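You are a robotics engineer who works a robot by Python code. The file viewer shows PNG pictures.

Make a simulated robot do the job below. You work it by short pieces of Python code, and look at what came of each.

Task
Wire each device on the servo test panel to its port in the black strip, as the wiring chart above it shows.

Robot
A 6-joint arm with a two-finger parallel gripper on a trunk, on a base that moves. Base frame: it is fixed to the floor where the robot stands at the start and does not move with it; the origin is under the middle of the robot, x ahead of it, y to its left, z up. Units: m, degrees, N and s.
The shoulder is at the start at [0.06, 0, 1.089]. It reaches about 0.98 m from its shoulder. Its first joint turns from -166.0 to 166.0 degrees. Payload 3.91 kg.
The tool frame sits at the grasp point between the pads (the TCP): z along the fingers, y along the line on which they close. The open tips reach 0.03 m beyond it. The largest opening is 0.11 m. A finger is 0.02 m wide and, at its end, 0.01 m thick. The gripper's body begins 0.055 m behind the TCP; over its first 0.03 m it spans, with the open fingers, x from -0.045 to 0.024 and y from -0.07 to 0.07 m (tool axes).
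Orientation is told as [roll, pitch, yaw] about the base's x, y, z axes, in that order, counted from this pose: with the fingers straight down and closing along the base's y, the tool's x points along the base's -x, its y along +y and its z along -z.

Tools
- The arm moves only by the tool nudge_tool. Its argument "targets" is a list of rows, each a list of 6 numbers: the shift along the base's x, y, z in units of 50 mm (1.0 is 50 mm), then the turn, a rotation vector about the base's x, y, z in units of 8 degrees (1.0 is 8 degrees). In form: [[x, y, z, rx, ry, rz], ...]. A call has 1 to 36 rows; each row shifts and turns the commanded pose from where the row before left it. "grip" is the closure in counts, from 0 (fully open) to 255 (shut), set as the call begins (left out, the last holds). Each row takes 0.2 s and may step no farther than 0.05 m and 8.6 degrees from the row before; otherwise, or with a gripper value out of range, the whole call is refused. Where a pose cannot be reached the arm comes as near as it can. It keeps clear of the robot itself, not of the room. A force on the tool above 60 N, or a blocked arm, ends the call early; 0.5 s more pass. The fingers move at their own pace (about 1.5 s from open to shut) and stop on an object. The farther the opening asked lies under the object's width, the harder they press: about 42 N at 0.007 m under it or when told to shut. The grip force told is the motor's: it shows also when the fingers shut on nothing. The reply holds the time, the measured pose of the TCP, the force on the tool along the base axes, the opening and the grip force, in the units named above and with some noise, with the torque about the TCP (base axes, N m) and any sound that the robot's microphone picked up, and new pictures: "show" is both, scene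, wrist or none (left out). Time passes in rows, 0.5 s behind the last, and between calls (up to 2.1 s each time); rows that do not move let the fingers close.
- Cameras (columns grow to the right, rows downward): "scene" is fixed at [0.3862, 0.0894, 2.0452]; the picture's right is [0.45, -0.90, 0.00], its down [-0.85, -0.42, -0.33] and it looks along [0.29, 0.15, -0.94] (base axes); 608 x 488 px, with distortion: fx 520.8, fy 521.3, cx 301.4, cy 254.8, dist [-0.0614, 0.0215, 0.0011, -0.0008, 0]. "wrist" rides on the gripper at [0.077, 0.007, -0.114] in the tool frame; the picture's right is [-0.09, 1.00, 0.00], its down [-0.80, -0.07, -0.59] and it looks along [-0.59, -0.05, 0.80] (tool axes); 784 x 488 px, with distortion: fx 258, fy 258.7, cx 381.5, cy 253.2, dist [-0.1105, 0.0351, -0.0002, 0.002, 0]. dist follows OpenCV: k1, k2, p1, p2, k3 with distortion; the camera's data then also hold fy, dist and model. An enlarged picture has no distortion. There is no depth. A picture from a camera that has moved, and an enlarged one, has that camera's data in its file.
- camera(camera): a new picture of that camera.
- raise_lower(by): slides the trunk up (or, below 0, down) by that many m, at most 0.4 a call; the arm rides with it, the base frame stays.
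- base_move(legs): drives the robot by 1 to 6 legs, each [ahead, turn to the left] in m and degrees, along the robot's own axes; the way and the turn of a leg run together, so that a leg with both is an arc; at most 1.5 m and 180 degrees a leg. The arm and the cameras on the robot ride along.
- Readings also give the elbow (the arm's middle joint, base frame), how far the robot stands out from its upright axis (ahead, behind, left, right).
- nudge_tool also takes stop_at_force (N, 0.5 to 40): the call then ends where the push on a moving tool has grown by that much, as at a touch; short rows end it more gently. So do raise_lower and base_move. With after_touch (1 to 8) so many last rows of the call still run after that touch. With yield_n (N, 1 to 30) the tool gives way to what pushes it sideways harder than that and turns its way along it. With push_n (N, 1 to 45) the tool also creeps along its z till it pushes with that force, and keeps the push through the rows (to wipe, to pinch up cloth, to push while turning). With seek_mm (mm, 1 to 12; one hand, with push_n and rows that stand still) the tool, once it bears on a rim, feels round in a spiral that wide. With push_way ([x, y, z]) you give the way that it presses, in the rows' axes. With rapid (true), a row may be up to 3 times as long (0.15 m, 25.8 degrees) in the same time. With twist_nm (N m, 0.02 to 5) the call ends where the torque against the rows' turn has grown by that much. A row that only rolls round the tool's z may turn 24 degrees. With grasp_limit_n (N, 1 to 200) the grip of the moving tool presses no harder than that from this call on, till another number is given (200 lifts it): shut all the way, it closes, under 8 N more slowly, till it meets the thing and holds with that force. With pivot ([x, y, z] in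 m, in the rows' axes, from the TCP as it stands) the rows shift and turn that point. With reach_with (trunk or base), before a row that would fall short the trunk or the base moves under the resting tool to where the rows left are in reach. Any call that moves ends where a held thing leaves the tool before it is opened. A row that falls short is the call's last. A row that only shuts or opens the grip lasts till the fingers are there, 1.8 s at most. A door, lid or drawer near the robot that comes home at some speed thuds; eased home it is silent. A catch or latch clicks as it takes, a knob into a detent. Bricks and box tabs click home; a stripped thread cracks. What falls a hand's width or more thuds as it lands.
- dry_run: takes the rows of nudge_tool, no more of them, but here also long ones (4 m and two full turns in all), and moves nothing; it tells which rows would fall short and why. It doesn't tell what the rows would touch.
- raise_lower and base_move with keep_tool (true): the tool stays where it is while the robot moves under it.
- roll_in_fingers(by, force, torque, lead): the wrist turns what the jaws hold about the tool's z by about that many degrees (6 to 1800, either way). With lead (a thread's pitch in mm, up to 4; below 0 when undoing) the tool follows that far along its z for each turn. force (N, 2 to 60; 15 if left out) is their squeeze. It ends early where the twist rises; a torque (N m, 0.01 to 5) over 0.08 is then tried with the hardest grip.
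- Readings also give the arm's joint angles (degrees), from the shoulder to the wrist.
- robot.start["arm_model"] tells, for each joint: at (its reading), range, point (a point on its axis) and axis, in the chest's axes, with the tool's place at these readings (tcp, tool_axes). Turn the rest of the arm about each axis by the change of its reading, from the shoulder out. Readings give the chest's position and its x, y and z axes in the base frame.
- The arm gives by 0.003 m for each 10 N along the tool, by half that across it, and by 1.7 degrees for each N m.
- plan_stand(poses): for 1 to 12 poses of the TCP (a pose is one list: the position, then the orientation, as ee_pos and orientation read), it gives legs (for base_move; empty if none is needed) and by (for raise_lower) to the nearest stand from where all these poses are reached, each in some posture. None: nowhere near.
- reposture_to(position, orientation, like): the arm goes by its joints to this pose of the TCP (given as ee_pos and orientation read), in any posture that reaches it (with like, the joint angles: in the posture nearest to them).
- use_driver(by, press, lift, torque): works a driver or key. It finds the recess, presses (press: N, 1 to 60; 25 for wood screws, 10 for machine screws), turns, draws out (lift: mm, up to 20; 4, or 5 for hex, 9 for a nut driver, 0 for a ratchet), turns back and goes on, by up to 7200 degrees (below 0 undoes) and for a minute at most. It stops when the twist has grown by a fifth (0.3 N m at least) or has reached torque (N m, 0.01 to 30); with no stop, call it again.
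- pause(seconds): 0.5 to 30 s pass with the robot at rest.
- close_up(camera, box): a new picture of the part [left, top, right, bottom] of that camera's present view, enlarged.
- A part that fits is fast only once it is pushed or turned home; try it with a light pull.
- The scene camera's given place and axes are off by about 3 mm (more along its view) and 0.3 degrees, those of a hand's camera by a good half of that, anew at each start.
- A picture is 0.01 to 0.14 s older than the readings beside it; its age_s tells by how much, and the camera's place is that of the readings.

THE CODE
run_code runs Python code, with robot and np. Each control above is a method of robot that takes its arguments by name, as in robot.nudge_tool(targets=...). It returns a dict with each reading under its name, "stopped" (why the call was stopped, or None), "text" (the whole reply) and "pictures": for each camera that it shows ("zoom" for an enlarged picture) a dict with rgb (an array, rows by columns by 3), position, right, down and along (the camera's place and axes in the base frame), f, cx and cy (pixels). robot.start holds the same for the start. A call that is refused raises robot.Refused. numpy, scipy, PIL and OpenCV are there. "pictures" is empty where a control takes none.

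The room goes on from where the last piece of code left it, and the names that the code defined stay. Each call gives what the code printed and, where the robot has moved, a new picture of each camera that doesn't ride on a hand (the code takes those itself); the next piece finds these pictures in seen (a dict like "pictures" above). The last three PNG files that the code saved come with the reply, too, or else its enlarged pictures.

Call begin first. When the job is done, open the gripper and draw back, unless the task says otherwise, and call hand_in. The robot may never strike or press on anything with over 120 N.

Request:
begin()

```text
The code runs in /workdir/runs/start0.
clock: 0.0
ee_pos: [0.4327, -0.2314, 1.251]
orientation: [0.0, 0.0, -0.1]
contact_force: [-0.7, 0.5, 0.1]
wrist_torque: [-0.01, 0.01, -0.01]
opening: 0.1102
finger_force: 0.1
joint angles: [31.8, 4.4, 0.0, 96.0, 0.0, 79.6, -31.8]
elbow: [0.1173, -0.0377, 1.4822]
trunk travel left (down, up): [-0.514, 0.096]
robot x, y, heading: [0.001, 0.0002, -0.0]
stands out: [0.487, 0.26, 0.263, 0.301]
chest position: [0.0002, -0.0009, 1.0884]
chest axes: [[1.0, 0.0, -0.0001], [0.0, 1.0, 0.0], [0.0001, 0.0, 1.0]]
at 0 s; pictures: scene
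```

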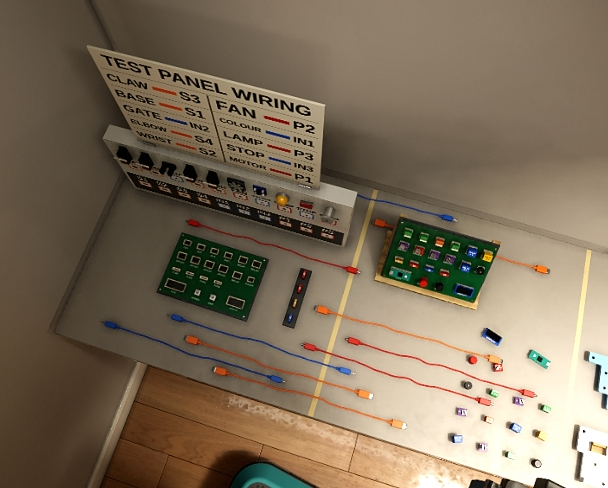

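```python
from PIL import Image
import json
print({k:(v if k!='pictures' else None) for k,v in robot.start.items()})
def save(p,name,scale=1):
    im=Image.fromarray(np.asarray(p['rgb']).astype('uint8'))
    if scale!=1: im=im.resize((int(im.width*scale),int(im.height*scale)),Image.LANCZOS)
    im.save(name)
r=robot.close_up(camera='scene',box=[80,30,370,260]); save(r['pictures']['zoom'],'a.png')
print({k:v for k,v in r['pictures']['zoom'].items() if k!='rgb'}, r['pictures']['zoom']['rgb'].shape)
r=robot.close_up(camera='scene',box=[90,200,410,450]); save(r['pictures']['zoom'],'b.png')
r=robot.close_up(camera='scene',box=[300,170,608,450]); save(r['pictures']['zoom'],'c.png')
```

```text
{'stopped': None, 'text': 'clock: 0.0\nee_pos: [0.4327, -0.2314, 1.251]\norientation: [0.0, 0.0, -0.1]\ncontact_force: [-0.7, 0.5, 0.1]\nwrist_torque: [-0.01, 0.01, -0.01]\nopening: 0.1102\nfinger_force: 0.1\njoint angles: [31.8, 4.4, 0.0, 96.0, 0.0, 79.6, -31.8]\nelbow: [0.1173, -0.0377, 1.4822]\ntrunk travel left (down, up): [-0.514, 0.096]\nrobot x, y, heading: [0.001, 0.0002, -0.0]\nstands out: [0.487, 0.26, 0.263, 0.301]\nchest position: [0.0002, -0.0009, 1.0884]\nchest axes: [[1.0, 0.0, -0.0001], [0.0, 1.0, 0.0], [0.0001, 0.0, 1.0]]', 'clock': 0.0, 'ee_pos': [0.4327, -0.2314, 1.251], 'orientation': [0.0, 0.0, -0.1], 'contact_force': [-0.7, 0.5, 0.1], 'wrist_torque': [-0.01, 0.01, -0.01], 'opening': 0.1102, 'finger_force': 0.1, 'joint angles': [31.8, 4.4, 0.0, 96.0, 0.0, 79.6, -31.8], 'elbow': [0.1173, -0.0377, 1.4822], 'trunk travel left (down, up)': [-0.514, 0.096], 'robot x, y, heading': [0.001, 0.0002, -0.0], 'stands out': [0.487, 0.26, 0.263, 0.301], 'chest position': [0.0002, -0.0009, 1.0884], 'chest axes': [[1.0, 0.0, -0.0001], [0.0, 1.0, 0.0], [0.0001, 0.0, 1.0]], 'pictures':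 None, 'arm_model': {'at': [31.81, 4.38, 0.0, 95.97, 0.0, 79.65, -31.81], 'range': [[-164.0, 164.0], [-84.0, 118.0], [0.0, 0.0], [2.0, 147.0], [-164.0, 164.0], [-115.0, 115.0], [-172.0, 172.0]], 'point': [[0.0599, 0.0, -0.1598], [0.0599, 0.0, 0.0002], [0.0677, -0.0048, 0.1198], [0.1179, -0.036, 0.3961], [0.2227, -0.101, 0.412], [0.433, -0.2314, 0.3668], [0.433, -0.2314, 0.2968]], 'axis': [[0.0001, 0.0, -1.0], [0.5271, 0.8498, 0.0], [0.0, 0.0, 0.0], [0.5271, 0.8498, 0.0], [0.836, -0.5185, -0.1797], [0.5271, 0.8498, 0.0], [0.0, 0.0, -1.0]], 'slides': [False, False, False, False, False, False, False], 'tcp': [0.433, -0.2314, 0.1618], 'tool_axes': [[-1.0, 0.0, 0.0], [0.0, 1.0, 0.0], [0.0, 0.0, -1.0]]}}
{'position': array([0.3862, 0.0894, 2.0452]), 'right': array([ 0.4461, -0.895 ,  0.    ]), 'down': array([-0.8452, -0.4213, -0.3288]), 'along': array([ 0.2943,  0.1467, -0.9444]), 'f': 1071.6, 'cx': 464.7, 'cy': 473.9, 'age_s': 0.074} (486, 608, 3)
at 0 s; pictures: a.png, b.png, c.png
```

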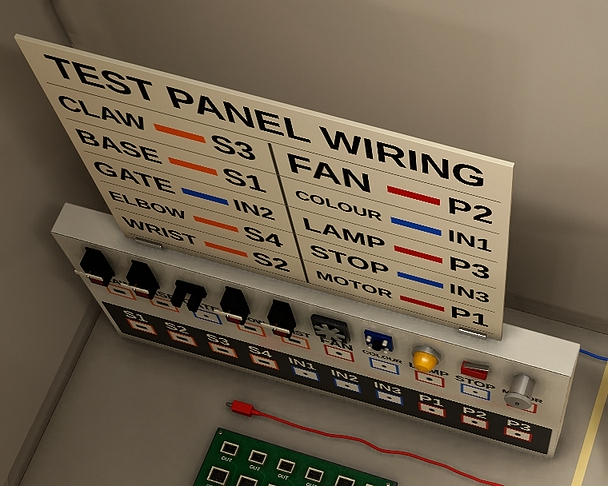

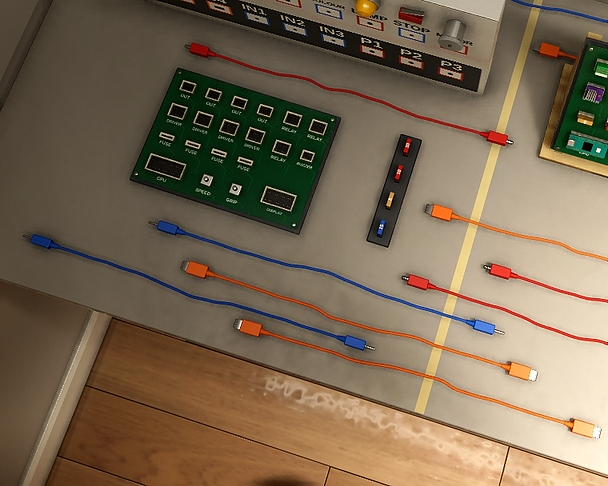

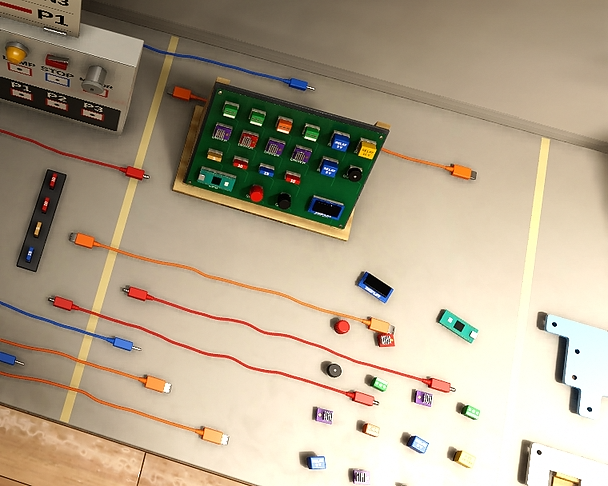

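```python
import time
r=robot.close_up(camera='scene',box=[100,120,230,225]); save(r['pictures']['zoom'],'a.png',1.5)
r=robot.close_up(camera='scene',box=[220,150,370,260]); save(r['pictures']['zoom'],'b.png',1.5)
r=robot.camera(camera='wrist'); save(r['pictures']['wrist'],'c.png',1.5)
print({k:v for k,v in r['pictures']['wrist'].items() if k!='rgb'})
print({k:v for k,v in robot.start['pictures']['scene'].items() if k!='rgb'})
```

```text
{'position': array([ 0.3565, -0.2246,  1.3657]), 'right': array([ 8.730e-02,  9.962e-01, -4.000e-04]), 'down': array([ 0.8008, -0.0699,  0.5947]), 'along': array([ 0.5924, -0.0522, -0.804 ]), 'f': 258.0, 'cx': 381.5, 'cy': 253.2, 'fy': 258.7, 'dist': array([-0.1105,  0.0351, -0.0002,  0.002 ,  0.    ]), 'model': 'radial', 'age_s': 0.032}
{'position': array([0.3862, 0.0894, 2.0452]), 'right': array([ 0.4461, -0.895 ,  0.    ]), 'down': array([-0.8452, -0.4213, -0.3288]), 'along': array([ 0.2943,  0.1467, -0.9444]), 'f': 520.8, 'cx': 301.4, 'cy': 254.8, 'fy': 521.3, 'dist': array([-0.0614,  0.0215,  0.0011, -0.0008,  0.    ]), 'model': 'radial', 'age_s': 0.074}
at 0 s; pictures: a.png, b.png, c.png
```

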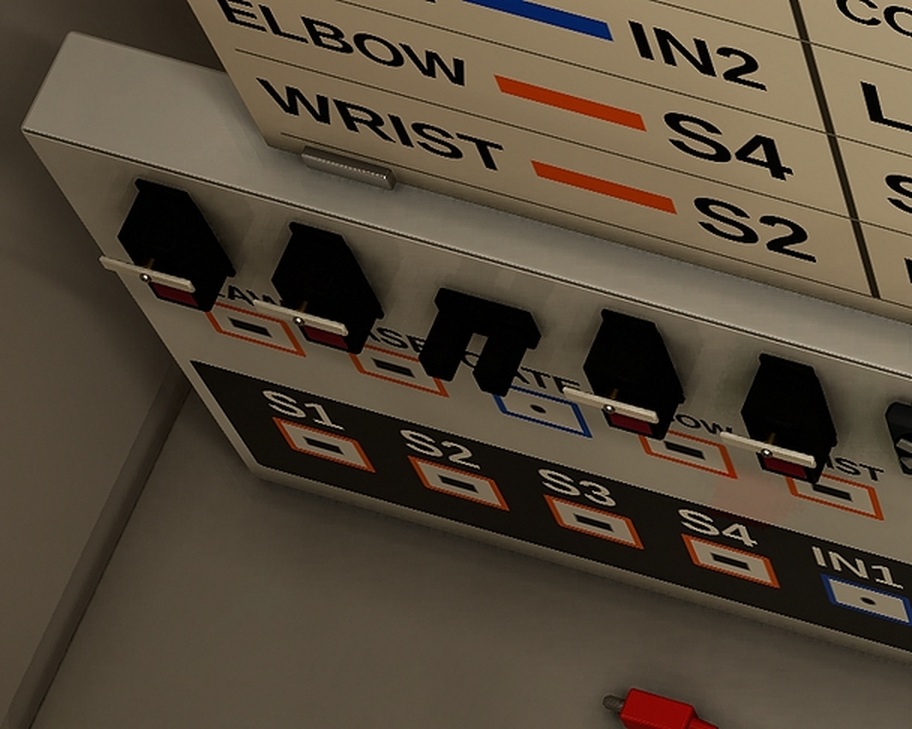

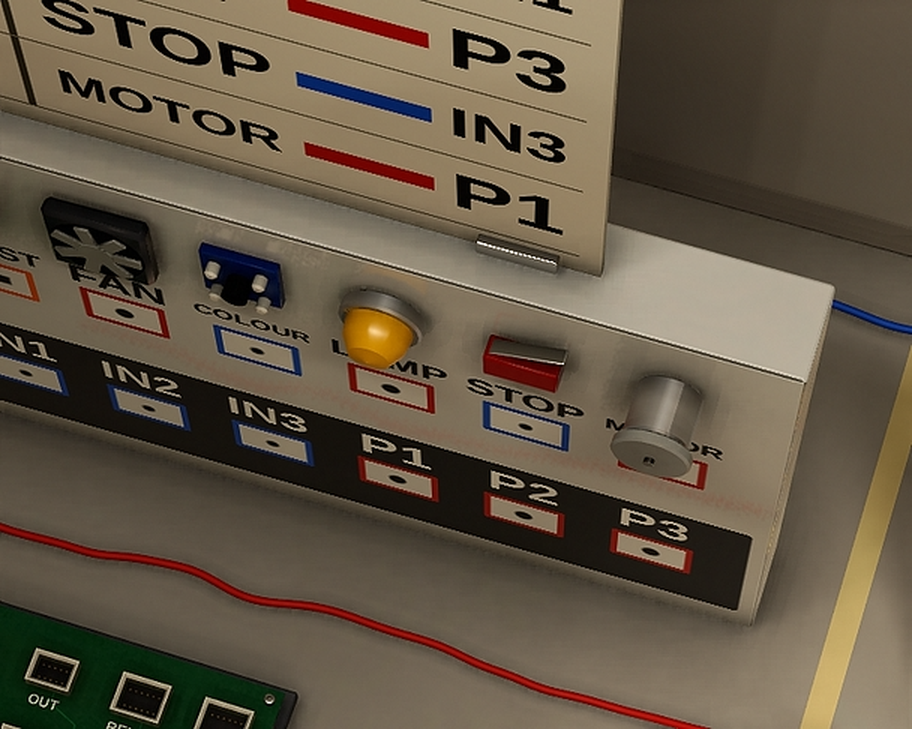

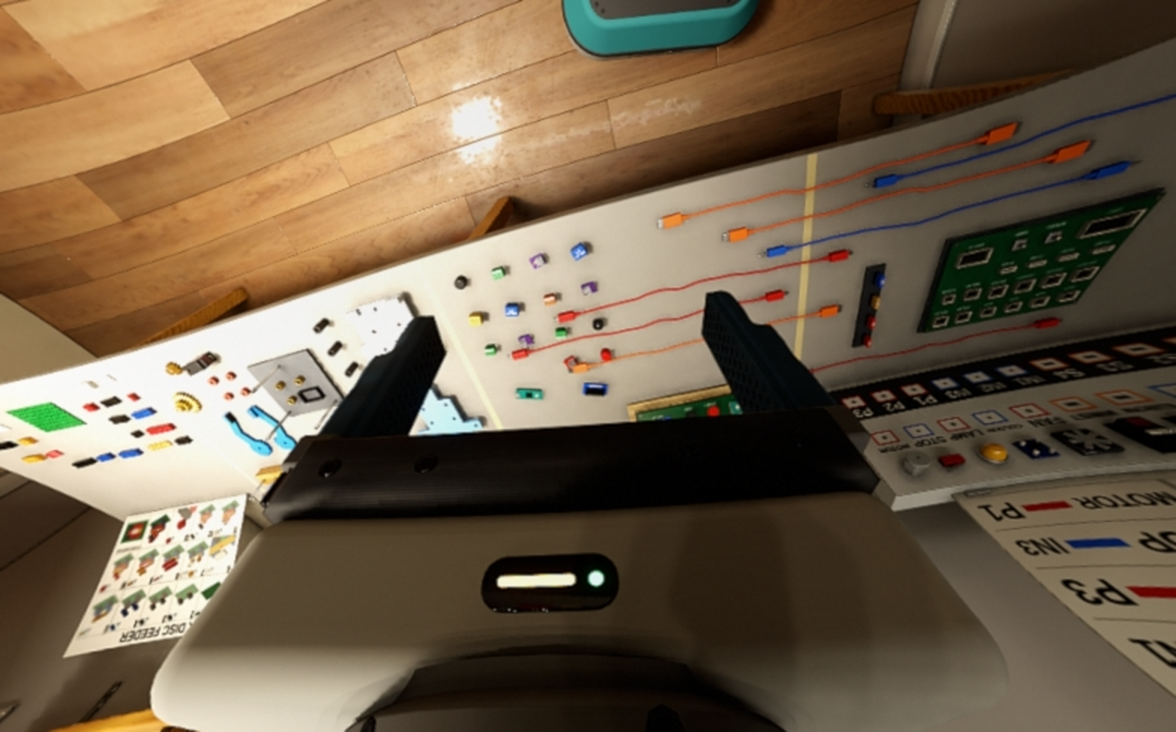

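```python
lib = r'''
import numpy as np, cv2, pickle, os
from PIL import Image, ImageDraw
from scipy.spatial.transform import Rotation as Rot
from scipy.optimize import least_squares
np.set_printoptions(precision=4, suppress=True, linewidth=160)
def save(p,name,scale=1,rot=False,gamma=1):
    a=np.asarray(p['rgb'] if isinstance(p,dict) else p).astype('uint8')
    if gamma!=1: a=(255*(a/255.)**gamma).astype('uint8')
    if rot: a=a[::-1,::-1]
    im=Image.fromarray(a)
    if scale!=1: im=im.resize((int(im.width*scale),int(im.height*scale)),Image.LANCZOS)
    im.save(name)
def Kof(p):
    return np.array([[p['f'],0,p['cx']],[0,p.get('fy',p['f']),p['cy']],[0,0,1.]])
def Rof(p):
    M=np.array([p['right'],p['down'],p['along']],float).T
    u,s,vt=np.linalg.svd(M); return u@vt
def ray(p,uv):
    uv=np.array(uv,float).reshape(-1,1,2)
    d=np.array(p.get('dist',np.zeros(5)),float)
    n=cv2.undistortPointsIter(uv,Kof(p),d,None,None,(cv2.TERM_CRITERIA_COUNT|cv2.TERM_CRITERIA_EPS,50,1e-9)).reshape(-1,2)
    v=np.c_[n,np.ones(len(n))]@Rof(p).T
    v/=np.linalg.norm(v,axis=1)[:,None]
    return v[0] if len(v)==1 else v
def proj(p,X):
    X=np.array(X,float).reshape(-1,3)
    c=(X-np.array(p['position']))@Rof(p)
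    uv,_=cv2.projectPoints(c,np.zeros(3),np.zeros(3),Kof(p),np.array(p.get('dist',np.zeros(5)),float))
    uv=uv.reshape(-1,2)
    return uv[0] if len(uv)==1 else uv
def onplane(p,uv,n,d):
    v=np.atleast_2d(ray(p,uv)); o=np.array(p['position']); n=np.array(n,float)
    t=(d-o@n)/(v@n); X=o+v*t[:,None]
    return X[0] if len(X)==1 else X
def onz(p,uv,z): return onplane(p,uv,[0,0,1],z)
def tri(obs):
    A=np.zeros((3,3));b=np.zeros(3)
    for p,uv in obs:
        v=ray(p,uv);M=np.eye(3)-np.outer(v,v);A+=M;b+=M@np.array(p['position'])
    X=np.linalg.solve(A,b)
    e=[np.linalg.norm(np.cross(ray(p,uv),X-np.array(p['position']))) for p,uv in obs]
    return X,np.array(e)
R0=np.diag([-1.,1,-1])
def ori2R(o): return Rot.from_euler('xyz',o,degrees=True).as_matrix()@R0
def R2ori(R): return Rot.from_matrix(R@R0).as_euler('xyz',degrees=True)
'''
open('/workdir/lib0.py','w').write(lib) if False else None
exec(lib)
S0=robot.start['pictures']['scene']; W0=r['pictures']['wrist']
pairs={'orangeA_R':((398,425),(671/1.5,220/1.5)),'orangeA_L':((220,371),(1002/1.5,133/1.5)),'orB_R':((365,393),(738/1.5,235/1.5)),'blueR':((344,370),(775/1.5,251/1.5)),'red':((193,222),(1046/1.5,323/1.5)),'lamp':((282,200),(993/1.5,452/1.5)),
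'P3':((220+650/1.5/4.03,150+551/1.5/4.03),(851/1.5,402/1.5))}
for k,(a,b) in pairs.items(): print(k,*tri([(S0,a),(W0,b)]))
```

```text
orangeA_R [ 0.5038 -0.0984  0.8048] [0.0001 0.0001]
orangeA_L [0.4263 0.3245 0.8058] [0.0029 0.0029]
orB_R [ 0.5332 -0.0004  0.8054] [0.0021 0.0021]
blueR [0.5621 0.0648 0.7963] [0.0004 0.0004]
red [0.7239 0.5743 0.8044] [0.0045 0.0045]
lamp [0.7993 0.3446 1.0148] [0.0023 0.0023]
P3 [0.8154 0.2307 0.8645] [0.002 0.002]
at 0 s; pictures: none, as the robot has not moved
```

```python
for k,uv in dict(cornerFL=(50,332),edge1=(308,416),edge2=(470,470),back1=(378,188),back2=(592,251),panelBR=(220+753/6.05,150+625/6.05),panelBL=(100+255/7.02,120+472/7.02),
 red1L=(193,222),red1R=(352,269),blue1L=(110,324),blue1R=(276,378),blue2L=(176,317),blue2R=(344,370),or1L=(192,339),or1R=(365,393),or2L=(220,371),or2R=(398,425),
 or3L=(322,309),or3R=(494,359),red2L=(310,347),red2R=(485,400),red3L=(353,340),red3R=(527,392),blue3R=(448,217),or4L=(381,222),or4R=(541,268),easelFL=(374,278),easelFR=(476,309)).items():
    print(k,onz(S0,uv,0.80))
r=robot.close_up(camera='scene',box=[340,170,480,280]); save(r['pictures']['zoom'],'a.png',1.5)
r=robot.close_up(camera='scene',box=[450,310,570,410]); save(r['pictures']['zoom'],'b.png',1.5)
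r=robot.close_up(camera='scene',box=[290,295,410,395]); save(r['pictures']['zoom'],'c.png',1.5)
```

```text
cornerFL [0.3229 0.7427 0.8   ]
edge1 [0.4307 0.0945 0.8   ]
edge2 [ 0.4863 -0.2837  0.8   ]
back1 [1.0332 0.1844 0.8   ]
back2 [ 1.1195 -0.3854  0.8   ]
panelBR [0.8265 0.1869 0.8   ]
panelBL [0.7486 0.7625 0.8   ]
red1L [0.7294 0.5748 0.8   ]
red1R [0.7972 0.1523 0.8   ]
blue1L [0.4065 0.6209 0.8   ]
blue1R [0.4741 0.1997 0.8   ]
blue2L [0.4942 0.485  0.8   ]
blue2R [0.562  0.0648 0.8   ]
or1L [0.4652 0.4227 0.8   ]
or1R [ 0.5358 -0.0015  0.8   ]
or2L [0.4294 0.3253 0.8   ]
or2R [ 0.5042 -0.0991  0.8   ]
or3L [0.6713 0.1752 0.8   ]
or3R [ 0.7441 -0.2469  0.8   ]
red2L [0.575  0.1605 0.8   ]
red2R [ 0.6449 -0.2605  0.8   ]
red3L [0.6359 0.0755 0.8   ]
red3R [ 0.7059 -0.3443  0.8   ]
blue3R [ 1.0388 -0.0134  0.8   ]
or4L [0.9469 0.1382 0.8   ]
or4R [ 1.0146 -0.2783  0.8   ]
easelFL [0.8003 0.0933 0.8   ]
easelFR [ 0.8399 -0.1648  0.8   ]
at 0 s; pictures: a.png, b.png, c.png
```

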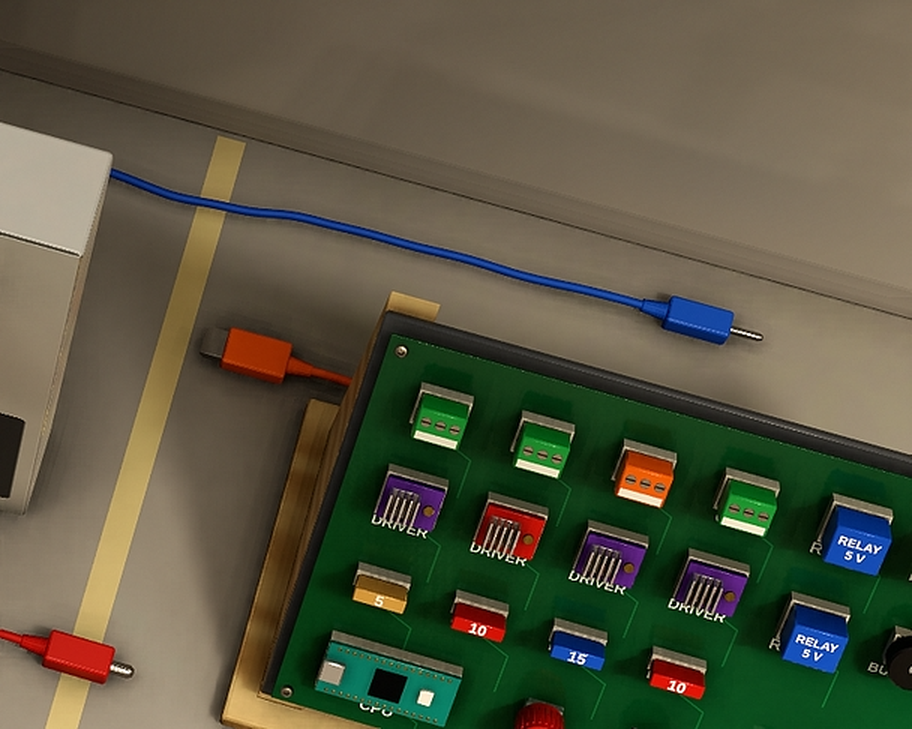

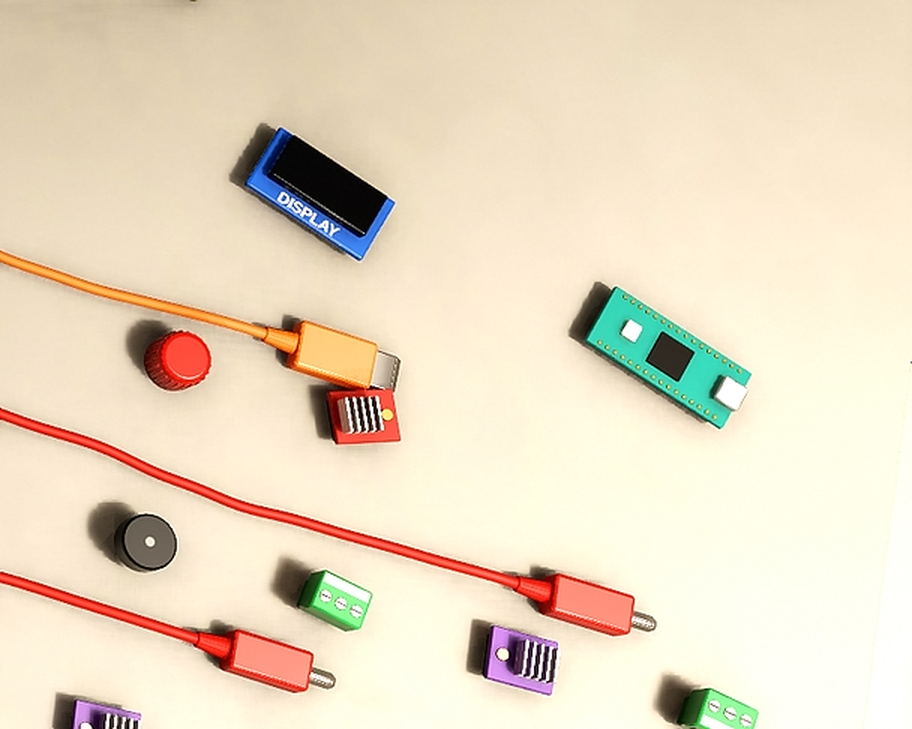

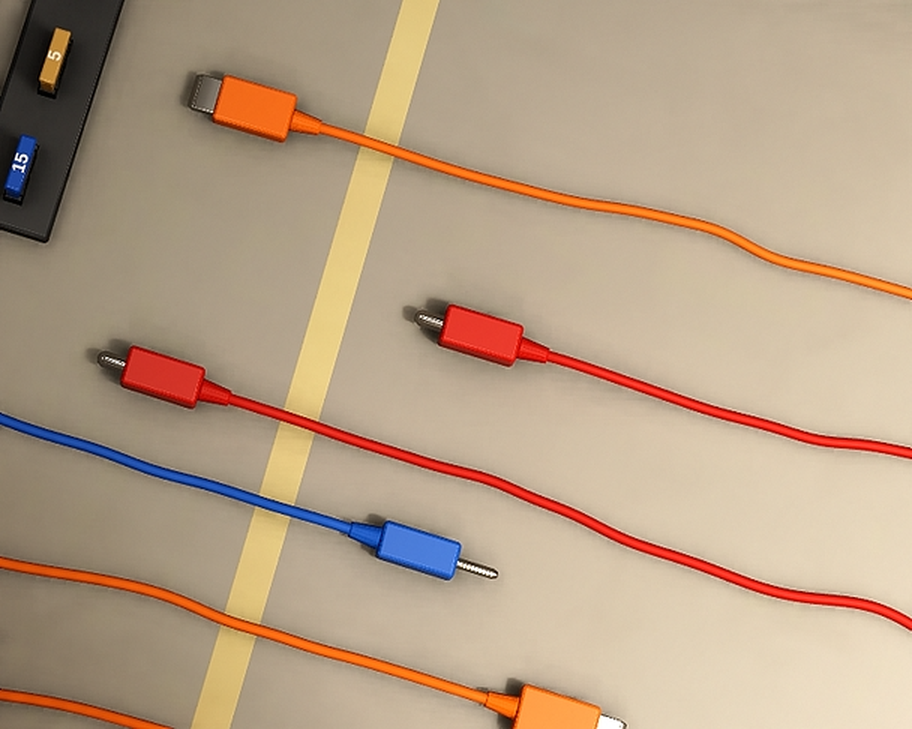

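```python
lib2 = r'''
AM=robot.start['arm_model']
JI=[0,1,3,4,5,6]
Jat=np.array(AM['at'])[JI]; Jrng=np.array(AM['range'])[JI]; Jpt=np.array(AM['point'])[JI]; Jax=np.array(AM['axis'])[JI]
Jax=Jax/np.linalg.norm(Jax,axis=1)[:,None]
ST={'r':robot.start}
def upd(r):
    if 'ee_pos' in r: ST['r']=r
    return r
def pose(r=None):
    r=r or ST['r']; return np.array(r['ee_pos'],float),ori2R(r['orientation'])
def joints(r=None):
    r=r or ST['r']; return np.array(r['joint angles'],float)[JI]
def chest(r=None):
    r=r or ST['r']; A=np.array(r['chest axes'],float).T; u,s,vt=np.linalg.svd(A); return np.array(r['chest position'],float),u@vt
def fk(q,ch=None,full=False):
    cp,cR=ch or chest()
    R=np.eye(3);t=np.zeros(3);pts=[];axs=[]
    for i in range(6):
        pts.append(cR@(R@Jpt[i]+t)+cp); axs.append(cR@R@Jax[i])
        Ri=Rot.from_rotvec(Jax[i]*np.radians(q[i]-Jat[i])).as_matrix()
        t=R@(Jpt[i]-Ri@Jpt[i])+t; R=R@Ri
    p=cR@(R@np.array(AM['tcp'])+t)+cp; Rt=cR@R@np.array(AM['tool_axes']).T
    return (p,Rt,np.array(pts),np.array(axs)) if full else (p,Rt)
def ik(p,R,q0,ch=None,it=60):
    q=np.array(q0,float)
    for k in range(it):
        pp,RR,pts,axs=fk(q,ch,True)
        e=np.r_[p-pp,0.3*Rot.from_matrix(R@RR.T).as_rotvec()]
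        if np.linalg.norm(e)<1e-5: break
        J=np.array([np.r_[np.cross(a,pp-c),0.3*a] for a,c in zip(axs,pts)]).T
        dq=np.degrees(J.T@np.linalg.solve(J@J.T+1e-5*np.eye(6),e))
        m=np.abs(dq).max()
        q+=dq*min(1,15/m)
    return q,np.linalg.norm(e)
def margin(q): return np.minimum(q-Jrng[:,0],Jrng[:,1]-q)
def brief(r=None):
    r=r or ST['r']
    print('t',r['clock'],'p',r['ee_pos'],'o',r['orientation'],'F',r['contact_force'],'T',r['wrist_torque'],'open',r['opening'],r['finger_force'],'q',joints(r),'STOP:' ,r['stopped'])
    known=('clock','ee_pos','orientation','contact_force','wrist_torque','opening','finger_force','joint angles','elbow','trunk travel','robot x','stands out','chest')
    for l in r['text'].split('\n'):
        if not l.startswith(known): print('   |',l)
def rows_to(p0,Ra,p1,Rb,step=0.03,astep=6.,nmin=1):
    rv=Rot.from_matrix(Rb@Ra.T).as_rotvec(); d=np.array(p1)-p0
    n=int(max(nmin,np.ceil(np.linalg.norm(d)/step),np.ceil(np.degrees(np.linalg.norm(rv))/astep)))
    return [list(np.r_[d/n/0.05,np.degrees(rv)/n/8]) for i in range(n)]
def send(rows,**kw):
    r=None
    for i in range(0,len(rows),36):
        r=upd(robot.nudge_tool(targets=[[float(x) for x in w] for w in rows[i:i+36]],**kw))
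        if r['stopped']: break
    return r
def simrows(rows,verbose=False):
    p,R=pose(); q=joints(); Q=[]
    for w in rows:
        p=p+np.array(w[:3])*0.05; R=Rot.from_rotvec(np.radians(np.array(w[3:])*8)).as_matrix()@R
        q,e=ik(p,R,q); Q.append(np.r_[q,e])
    return np.array(Q)
def pathrows(wps,step=0.03,astep=6.):
    p,R=pose(); rows=[]
    for p1,R1 in wps:
        p1=p if p1 is None else np.array(p1,float); R1=R if R1 is None else R1
        rows+=rows_to(p,R,p1,R1,step,astep); p,R=p1,R1
    return rows
def check(rows):
    Q=simrows(rows); m=np.array([margin(q[:6]) for q in Q]).min(0)
    dq=np.abs(np.diff(np.r_[[joints()],Q[:,:6]],axis=0)).max()
    return Q,m,Q[:,6].max(),dq
def path(wps,step=0.03,astep=6.,force=False,**kw):
    rows=pathrows(wps,step,astep); Q,m,e,dq=check(rows)
    if not force and (m.min()<0.5 or e>1e-3 or dq>35): 
        print(Q); raise RuntimeError('path infeasible %s %s %s'%(m,e,dq))
    r=send(rows,**kw)
    if r['stopped']: brief(r); raise RuntimeError('stopped: %s'%r['stopped'])
    return r
def goto(p=None,R=None,**kw): return path([(p,R)],**kw)
def Rz(a): return Rot.from_euler('z',a,degrees=True).as_matrix()
def Ry(a): return Rot.from_euler('y',a,degrees=True).as_matrix()
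def Rx(a): return Rot.from_euler('x',a,degrees=True).as_matrix()
def TR(yaw,tilt=0,roll=0):
    # fingers lean forward (towards heading yaw) by tilt from straight down
    return Rz(yaw)@Rx(roll)@Ry(-tilt)@R0
def cam(c='wrist'): return robot.camera(camera=c)['pictures'][c]
def zoom(c,box): return robot.close_up(camera=c,box=[int(b) for b in box])['pictures']['zoom']
'''
exec(lib2)
print(fk(joints()))
print('baseboard',onz(S0,(137,365),0),onz(S0,(90,480),0),'base front',onz(S0,(260,462),0.25))
r=goto([0.55,0.15,1.2],TR(9,30)); brief()
w=cam(); save(w,'a.png',1.5,rot=True)
```

```text
(array([ 0.4334, -0.2323,  1.2498]), array([[-1.    , -0.    , -0.0001],
       [ 0.    ,  1.    , -0.    ],
       [ 0.0001, -0.    , -1.    ]]))
baseboard [0.3309 0.7781 0.    ] [-0.1047  0.7114  0.    ] base front [0.2525 0.172  0.25  ]
t 3.3 p [0.5522, 0.1494, 1.2007] o [-0.2, -30.2, 9.2] F [0.3, -0.5, 1.0] T [0.0, 0.0, -0.01] open 0.1102 0.1 q [-19.1   2.7 110.3  -8.6  37.5  15.4] STOP: None
   | joints allow a turn about the tool's z of: [150.0, -180.0]
at 3 s; pictures: scene, a.png
```

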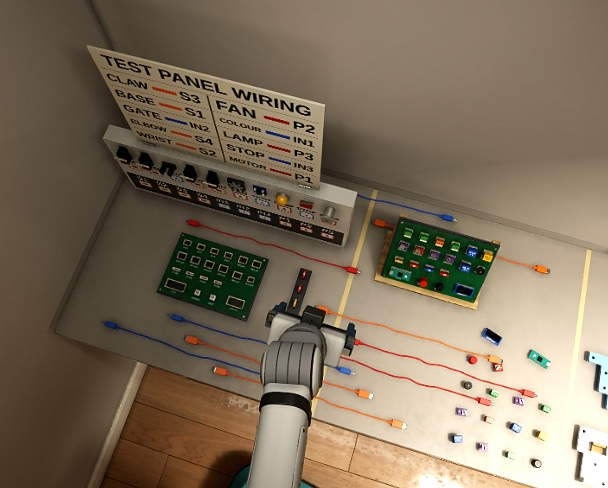

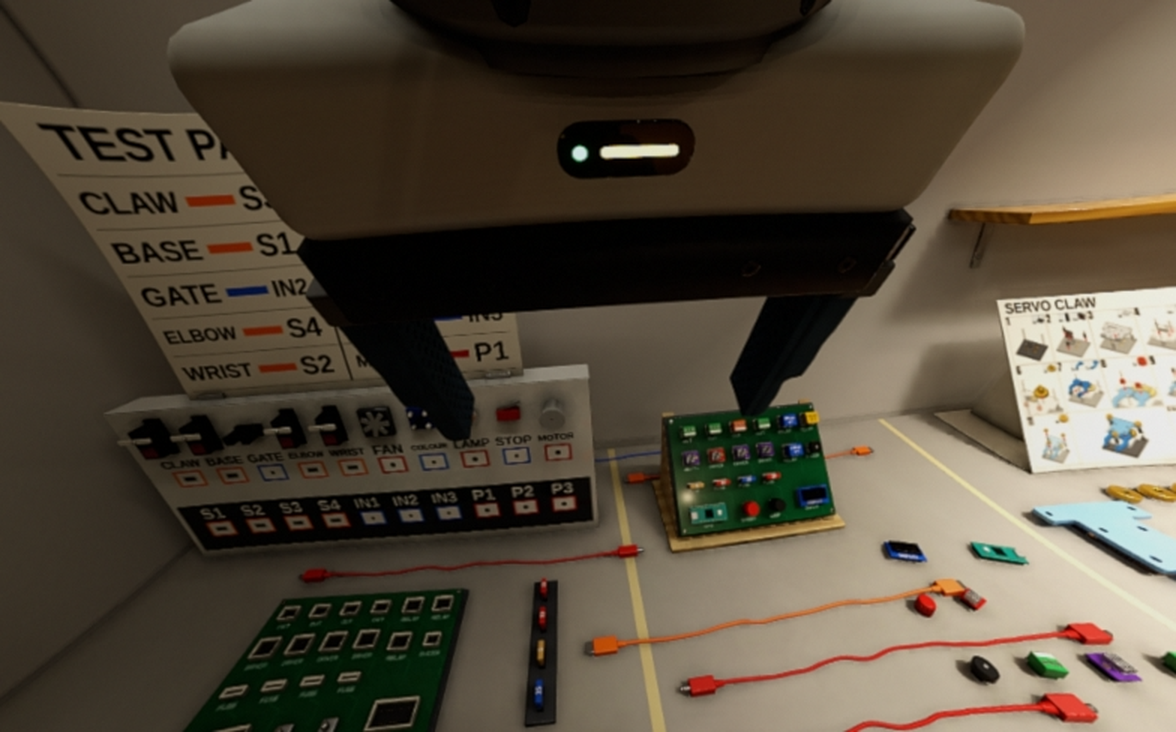

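```python
r=goto([0.66,0.10,1.35],TR(9,90)@Rz(0),force=False) if False else None
rows=pathrows([([0.66,0.10,1.35],TR(-30,90))]); print(check(rows)[1:])
r=goto([0.66,0.10,1.35],TR(-30,90),grip=215); brief()
p,R=pose(); c=proj(S0,p-R[:,2]*0.07); print(c)
G1=zoom('scene',[c[0]-125,c[1]-100,c[0]+125,c[1]+100]); G1p=pose(); save(G1,'a.png',1.5,gamma=0.7)
rows=pathrows([(None,TR(-30,90)@Rz(90))]); print(check(rows)[1:])
rows=pathrows([(None,TR(-30,90)@Rz(-90))]); print(check(rows)[1:])
```

```text
(array([138.1735,  85.2636,  35.9596,  57.8807,  55.6906,  52.4693]), np.float64(9.225806197253123e-06), np.float64(12.32817021649113))
t 6.2 p [0.6579, 0.1005, 1.3484] o [46.9, -89.9, -76.6] F [0.0, -0.1, -0.4] T [-0.02, 0.03, -0.01] open 0.0172 0.1 q [ -25.7   11.4  103.9 -106.3   59.1  119.9] STOP: None
   | joints allow a turn about the tool's z of: [50.0, -290.0]
[339.4371 277.427 ]
(array([138.1266,  95.4164,  42.9996,  57.6153,  55.4493, -37.8288]), np.float64(6.856697772311571e-06), np.float64(6.091187413030553))
(array([138.1268,  95.4136,  43.0129,  57.6788,  55.4497,  57.6685]), np.float64(6.1837408789371785e-06), np.float64(5.647902894976838))
at 6 s; pictures: scene, a.png
```

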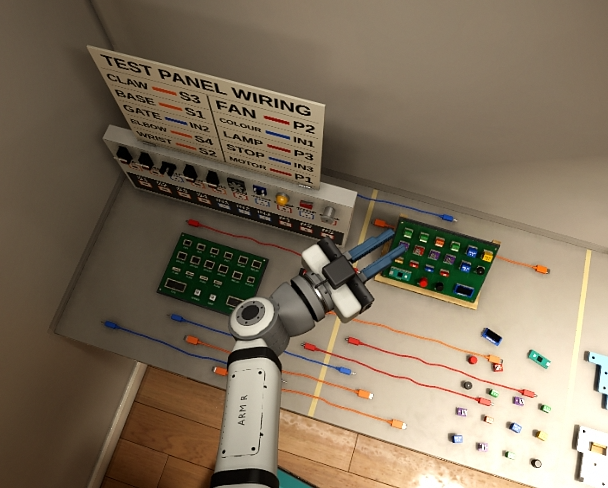

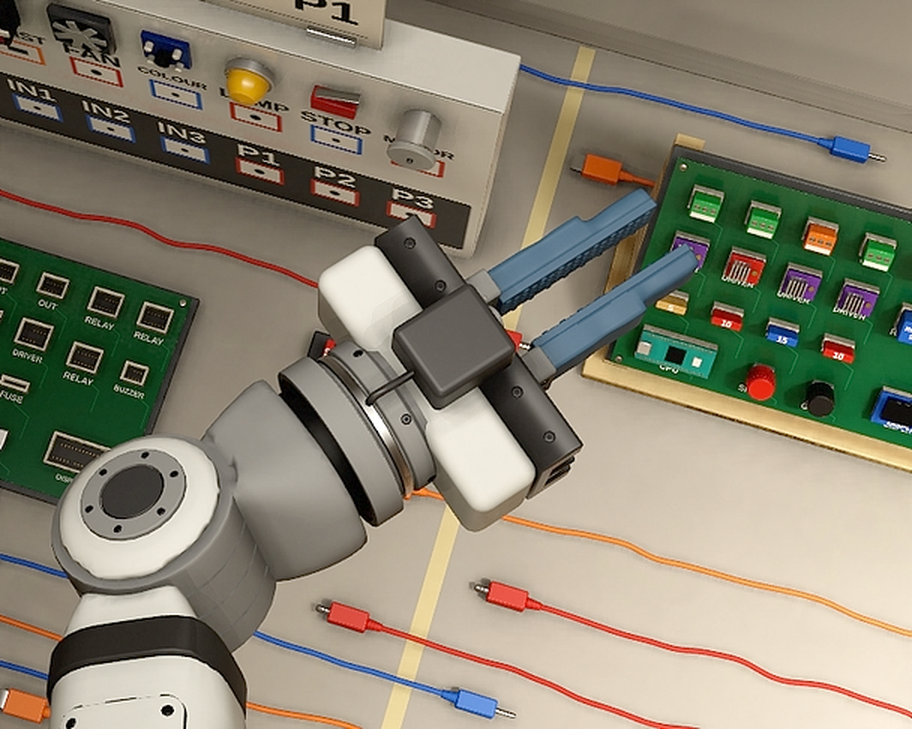

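```python
lib3=r'''
def rectify(p,O,ex,ey,xr,yr,res=0.00025,grid=0.01,gamma=1,lab=True):
    xs=np.arange(xr[0],xr[1],res); ys=np.arange(yr[0],yr[1],res)
    X=np.array(O)+xs[None,:,None]*np.array(ex)+ys[:,None,None]*np.array(ey)
    c=(X.reshape(-1,3)-np.array(p['position']))@Rof(p)
    x=c[:,0]/c[:,2];y=c[:,1]/c[:,2];r2=x*x+y*y;d=np.array(p.get('dist',np.zeros(5)))
    k=1+d[0]*r2+d[1]*r2*r2+d[4]*r2**3
    xd=x*k+2*d[2]*x*y+d[3]*(r2+2*x*x); yd=y*k+d[2]*(r2+2*y*y)+2*d[3]*x*y
    K=Kof(p);u=(xd*K[0,0]+K[0,2]);v=(yd*K[1,1]+K[1,2]); u[c[:,2]<=0]=-10
    im=cv2.remap(np.asarray(p['rgb']).astype('uint8'),u.reshape(len(ys),len(xs)).astype('float32'),v.reshape(len(ys),len(xs)).astype('float32'),cv2.INTER_CUBIC)
    if gamma!=1: im=(255*(im/255.)**gamma).astype('uint8')
    if grid:
        ov=im.copy()
        gx=np.arange(np.ceil(xr[0]/grid),xr[1]/grid);gy=np.arange(np.ceil(yr[0]/grid),yr[1]/grid)
        for g in gx:
            i=int(round((g*grid-xr[0])/res)); cv2.line(ov,(i,0),(i,len(ys)),(255,255,0) if g%5==0 else (0,255,255),1)
        for g in gy:
            i=int(round((g*grid-yr[0])/res)); cv2.line(ov,(0,i),(len(xs),i),(255,255,0) if g%5==0 else (0,255,255),1)
        im=cv2.addWeighted(im,0.72,ov,0.28,0)
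        if lab:
            sk=1 if grid/res>=34 else 5 if grid/res<17 else 2
            for g in gx:
                if g%sk==0: cv2.putText(im,'%d'%round(g*grid*1000),(int((g*grid-xr[0])/res)+1,11),cv2.FONT_HERSHEY_SIMPLEX,0.38,(255,255,255),1,cv2.LINE_AA)
            for g in gy:
                if g%sk==0: cv2.putText(im,'%d'%round(g*grid*1000),(1,int((g*grid-yr[0])/res)-2),cv2.FONT_HERSHEY_SIMPLEX,0.38,(255,255,255),1,cv2.LINE_AA)
    return im
'''
exec(lib3)
# put hand so that the scene camera looks square at its side
p,R=pose()
ctr=p-R[:,2]*0.03; v=ctr-S0['position']; v/=np.linalg.norm(v)
z=R[:,2]-v*(R[:,2]@v); z/=np.linalg.norm(z)
Rn=R@Rz(-90); y=v*np.sign(Rn[:,1]@v); Rn=np.c_[np.cross(y,z),y,z]
goto(None,Rn,grip=255); goto(p,Rn); brief()
p,R=pose(); c=proj(S0,p-R[:,2]*0.07)
G2=zoom('scene',[c[0]-125,c[1]-100,c[0]+125,c[1]+100]); G2p=pose()
save(rectify(G2,p,R[:,2],R[:,0]*-np.sign(R[:,1]@v)*-1,(-0.27,0.05),(-0.11,0.11),res=0.0003,gamma=0.7),'a.png'); print(np.sign(R[:,1]@v))
c=proj(S0,p)
G3=zoom('scene',[c[0]-50,c[1]-40,c[0]+50,c[1]+40])
save(rectify(G3,p,R[:,2],R[:,0]*np.sign(R[:,1]@v),(-0.06,0.05),(-0.03,0.03),res=0.0001,grid=0.005,gamma=0.7),'b.png')
p,R=G1p
save(rectify(G1,p,R[:,2],R[:,1],(-0.27,0.05),(-0.11,0.11),res=0.0003,gamma=0.7),'c.png')
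```

```text
t 10.1 p [0.6573, 0.0997, 1.3484] o [-105.9, -11.8, 60.1] F [0.1, -0.4, 0.3] T [0.03, 0.02, -0.03] open 0.0 31.4 q [ -25.7   16.1  106.6 -121.    74.1   53.8] STOP: None
   | joints allow a turn about the tool's z of: [110.0, -220.0]
1.0
at 10 s; pictures: scene, a.png, b.png, c.png
```

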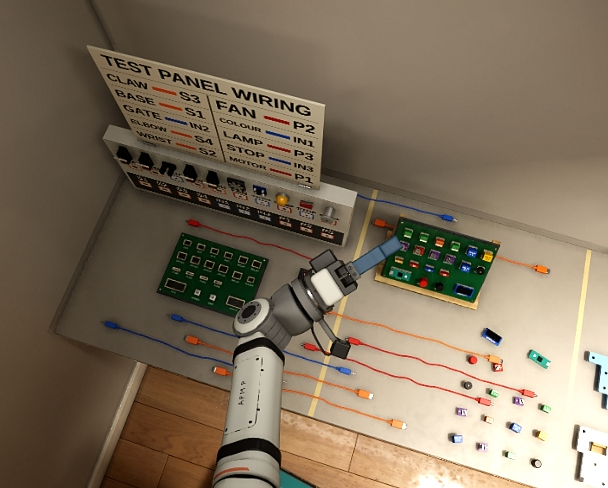

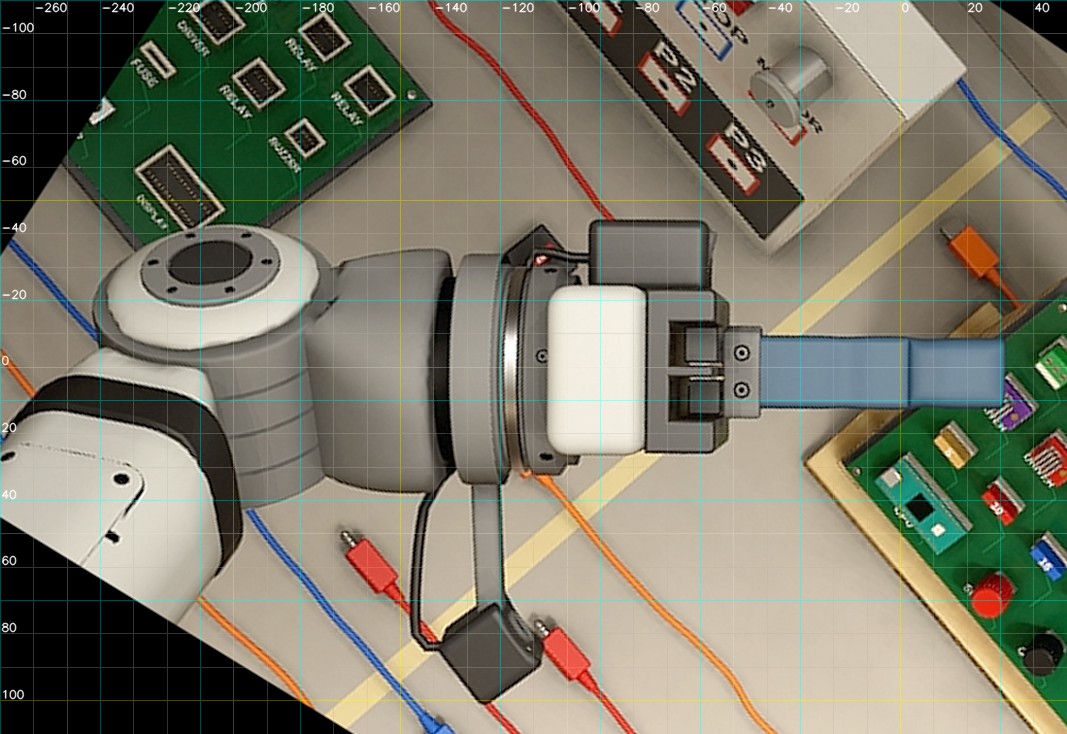

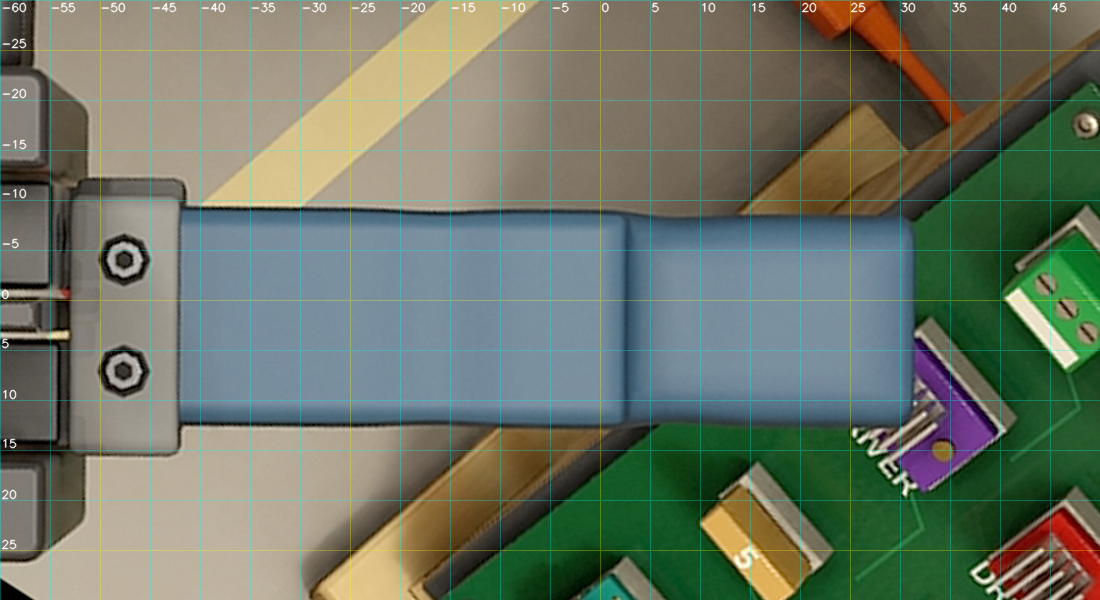

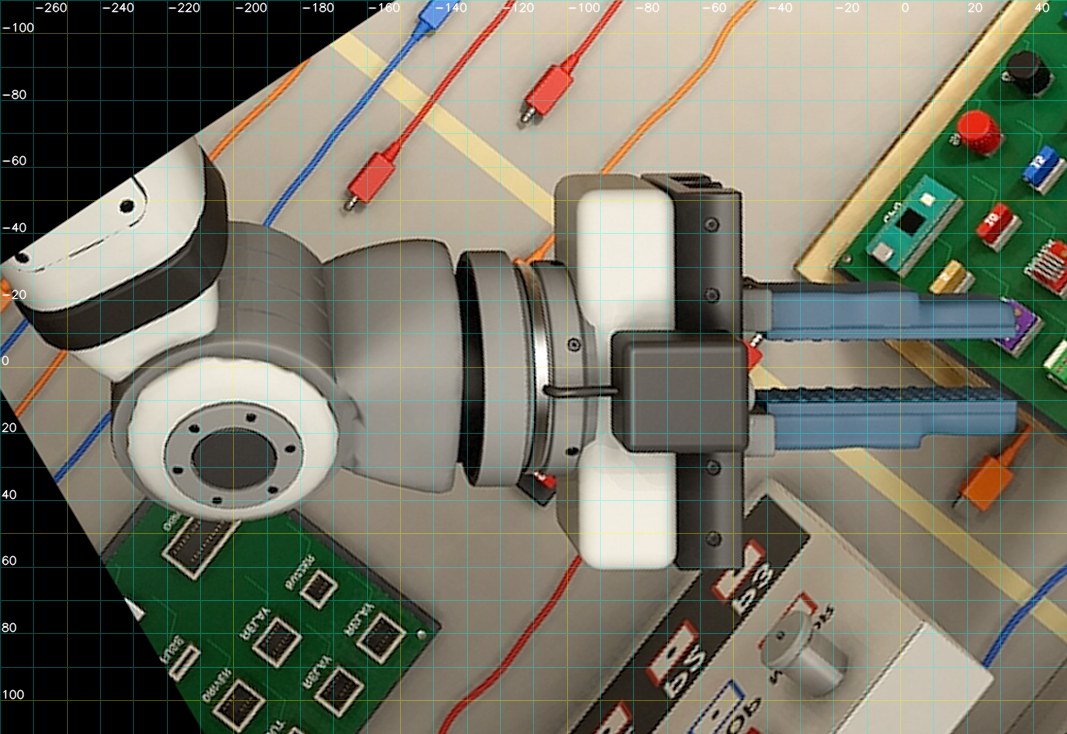

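```python
goto([0.5,0.0,1.25],TR(9,20),grip=200); brief()
TY=9.05
def T2B(u,v,z): return Rz(TY)@np.array([u,v,z])
def B2T(p): return np.array(p)@Rz(TY)
def tool_at(plug,yaw,tilt):
    R=TR(yaw+TY,tilt); return T2B(*plug)-R[:,2]*0.025,R
poses={'S1':((.83,.6,.865),0),'P3':((.83,.1,.865),0),'U1':((.83,.6,.94),0),'U5':((.83,.35,.94),0),'U10':((.83,.1,.94),0),
'red1L':((.81,.453,.805),90),'red1R':((.81,.025,.805),-90),'blue1L':((.5,.55,.805),90),'blue1R':((.5,.12,.805),-90),'or2L':((.475,.254,.805),90),'or2R':((.48,-.177,.805),-90),'or3L':((.69,.068,.805),90),'red3R':((.64,-.45,.805),-90),'mid':((.6,.05,.805),0),'back':((.55,.3,.805),180),'hi':((.65,.2,1.3),0)}
for bu,bv,h in [(0.08,0.2,0.65),(0.08,0.2,0.75),(0.08,0.2,0.85),(0.12,0.1,1.18)]:
    ch=(T2B(bu,bv,h),Rz(TY)); print(bu,bv,h)
    for k,(pl,yaw) in poses.items():
        q=np.array([0,10,90,0,60,0.]); p0,Ra=fk(q,ch); p1,Rb=tool_at(pl,yaw,50)
        for s in np.linspace(0,1,12)[1:]:
            q,e=ik(p0+(p1-p0)*s,TR(TY+yaw*s,20+30*s),q,ch)
        print('  %7s'%k,np.round(q),round(e,3),round(margin(q).min()))
```

```text
t 13.9 p [0.4978, -0.0002, 1.2514] o [0.3, -20.3, 8.5] F [0.4, 0.8, 0.1] T [0.05, -0.01, -0.01] open 0.0243 0.0 q [  2.   -5.4 108.6   4.7  57.  -12.6] STOP: None
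   | joints allow a turn about the tool's z of: [180.0, -160.0]
0.08 0.2 0.65
       S1 [-38.  41.  42. -33.  59.  46.] 0.0 40
       P3 [ 11.  17.  80.  15.  34. -20.] 0.0 67
       U1 [-38.  55.   2. -28.  81.  31.] 0.012 0
       U5 [-16.  20.  65. -17.  48.  22.] 0.0 63
      U10 [ 11.  18.  68.  12.  46. -15.] 0.0 66
    red1L [ -7.  44.  46.  50.  85. -85.] 0.0 30
    red1R [ -0.  43.  48. -50.  90.  90.] 0.0 25
   blue1L [-26.   0. 111.  55.  57. -91.] 0.0 36
   blue1R [-15.  -3. 115. -48.  87. 116.] 0.0 28
     or2L [  20.   -6.  117.   46.   91. -119.] 0.0 24
     or2R [ 31.  -0. 111. -55.  54.  88.] 0.0 36
     or3L [  29.   35.   62.   44.  107. -115.] 0.0 8
    red3R [ 43.  48.  38. -39.  61.  56.] 0.0 36
      mid [ 28. -11. 122.  45.  30. -60.] 0.0 25
     back [ -10.   29.   72.    9.  129. -168.] 0.0 -14
       hi [  0.  16.  14.   0. 100.  -0.] 0.094 12
0.08 0.2 0.75
       S1 [-38.  39.  61. -42.  45.  59.] 0.0 59
       P3 [ 11.  19.  93.  25.  20. -31.] 0.0 54
       U1 [-38.  39.  48. -35.  55.  49.] 0.0 46
       U5 [-16.  19.  82. -23.  33.  30.] 0.0 65
      U10 [ 11.  17.  84.  17.  31. -22.] 0.0 63
    red1L [ -7.  44.  60.  52.  76. -97.] 0.0 39
    red1R [ -0.  44.  62. -51.  80. 102.] 0.0 35
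   blue1L [ -26.    6.  121.   65.   49. -108.] 0.0 26
   blue1R [-15.   3. 125. -50.  76. 128.] 0.0 22
     or2L [  20.    0.  127.   47.   79. -131.] 0.0 20
     or2R [ 31.   6. 121. -67.  46. 106.] 0.0 26
     or3L [  29.   37.   74.   42.   97. -125.] 0.0 18
    red3R [ 43.  47.  55. -47.  49.  69.] 0.0 53
      mid [ 28.  -4. 133.  76.  22. -94.] 0.0 14
     back [ -10.   32.   83.    8.  115. -170.] 0.0 0
       hi [ 0. 19. 14.  0. 97. -0.] 0.0 12
0.08 0.2 0.85
       S1 [-38.  42.  71. -53.  36.  73.] 0.0 69
       P3 [ 11.  25. 101.  60.  10. -67.] 0.0 46
       U1 [-38.  39.  64. -44.  43.  62.] 0.0 62
       U5 [-16.  22.  93. -38.  21.  46.] 0.0 54
      U10 [ 11.  20.  95.  30.  17. -36.] 0.0 52
    red1L [  -7.   49.   68.   55.   69. -107.] 0.0 46
    red1R [ -0.  48.  69. -53.  73. 112.] 0.0 42
   blue1L [ -26.   16.  127.   80.   45. -129.] 0.0 20
   blue1R [-15.  13. 131. -54.  66. 142.] 0.0 16
     or2L [  20.   11.  134.   51.   68. -145.] 0.0 13
     or2R [ 31.  15. 128. -84.  42. 129.] 0.0 19
     or3L [  29.   42.   80.   42.   88. -133.] 0.0 27
    red3R [ 43.  51.  63. -56.  42.  82.] 0.0 61
      mid [  28.    7.  140.  121.   25. -142.] 0.0 7
     back [ -10.   38.   89.    8.  103. -172.] 0.0 0
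       hi [ 0. -3. 67.  0. 66. -0.] 0.0 49
0.12 0.1 1.18
       S1 [-47.  76.  58. -80.  34. 112.] 0.0 42
       P3 [  0.  57. 110.  -0. -37.   0.] 0.0 37
       U1 [-47.  67.  63. -75.  35. 106.] 0.0 51
       U5 [ -28.   51.  102. -131.   28.  154.] 0.0 18
      U10 [  0.  47. 114.  -0. -31.   0.] 0.0 33
    red1L [ -16.   78.   64.   73.   50. -131.] 0.0 40
    red1R [ -9.  77.  69. -58.  63. 141.] 0.0 31
   blue1L [ -41.   64.  115.  130.   49. -179.] 0.0 -7
   blue1R [-32.  64. 122. -63.  47. 187.] 0.0 -15
     or2L [   4.   65.  134.  101.   51. -204.] 0.0 -32
     or2R [  19.   64.  131. -119.   56.  197.] 0.0 -25
     or3L [  22.   69.   91.   55.   60. -158.] 0.0 14
    red3R [  39.   72.   81. -103.   38.  145.] 0.0 27
      mid [  12.   67.  140.  171.   77. -185.] 0.0 -13
     back [ -20.   71.   84.   16.   74. -171.] 0.0 1
       hi [-19. -11. 127. -45.  21.  55.] 0.0 20
at 14 s; pictures: scene
```

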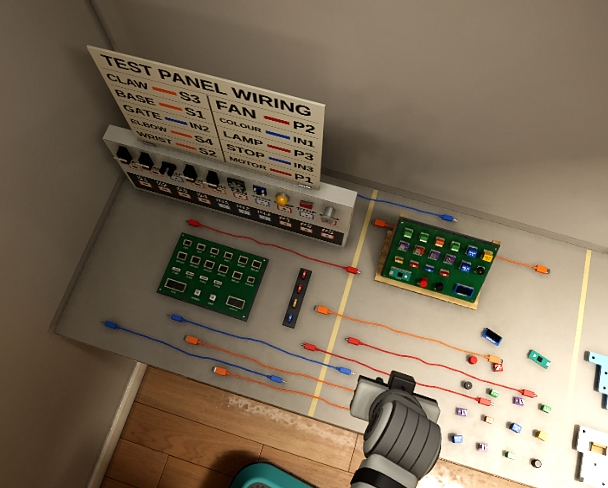

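```python
goto([0.45,0.0,1.28],TR(0,20))
tgt=T2B(0.08,0.2,0); a=np.degrees(np.arctan2(tgt[1],tgt[0]))-180; d=np.hypot(*tgt[:2]); print(a,d)
r=upd(robot.base_move(legs=[[0,a],[-d,0],[0,TY-a]])); print(r['text'])
print({k:v for k,v in r['pictures']['scene'].items() if k!='rgb'})
```

```text
-102.7514094863518 0.21540659228538014
clock: 26.3
ee_pos: [0.4909, 0.2765, 1.2785]
orientation: [-0.1, -19.9, 9.9]
contact_force: [-0.8, -0.5, -0.1]
wrist_torque: [-0.01, -0.01, -0.02]
opening: 0.0243
finger_force: 0.1
joint angles: [0.2, -12.7, 0.0, 111.1, 0.3, 61.8, -0.8]
elbow: [0.0547, 0.2065, 1.4853]
trunk travel left (down, up): [-0.514, 0.096]
robot x, y, heading: [0.0431, 0.2033, 9.2]
stands out: [0.472, 0.26, 0.263, 0.263]
chest position: [0.0457, 0.2043, 1.088]
chest axes: [[0.9867, 0.1624, -0.0001], [-0.1624, 0.9867, 0.0001], [0.0001, -0.0001, 1.0]]
{'position': array([0.3862, 0.0894, 2.0452]), 'right': array([ 0.4461, -0.895 ,  0.    ]), 'down': array([-0.8452, -0.4213, -0.3288]), 'along': array([ 0.2943,  0.1467, -0.9444]), 'f': 520.8, 'cx': 301.4, 'cy': 254.8, 'fy': 521.3, 'dist': array([-0.0614,  0.0215,  0.0011, -0.0008,  0.    ]), 'model': 'radial', 'age_s': 0.108}
at 26 s; pictures: scene
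```

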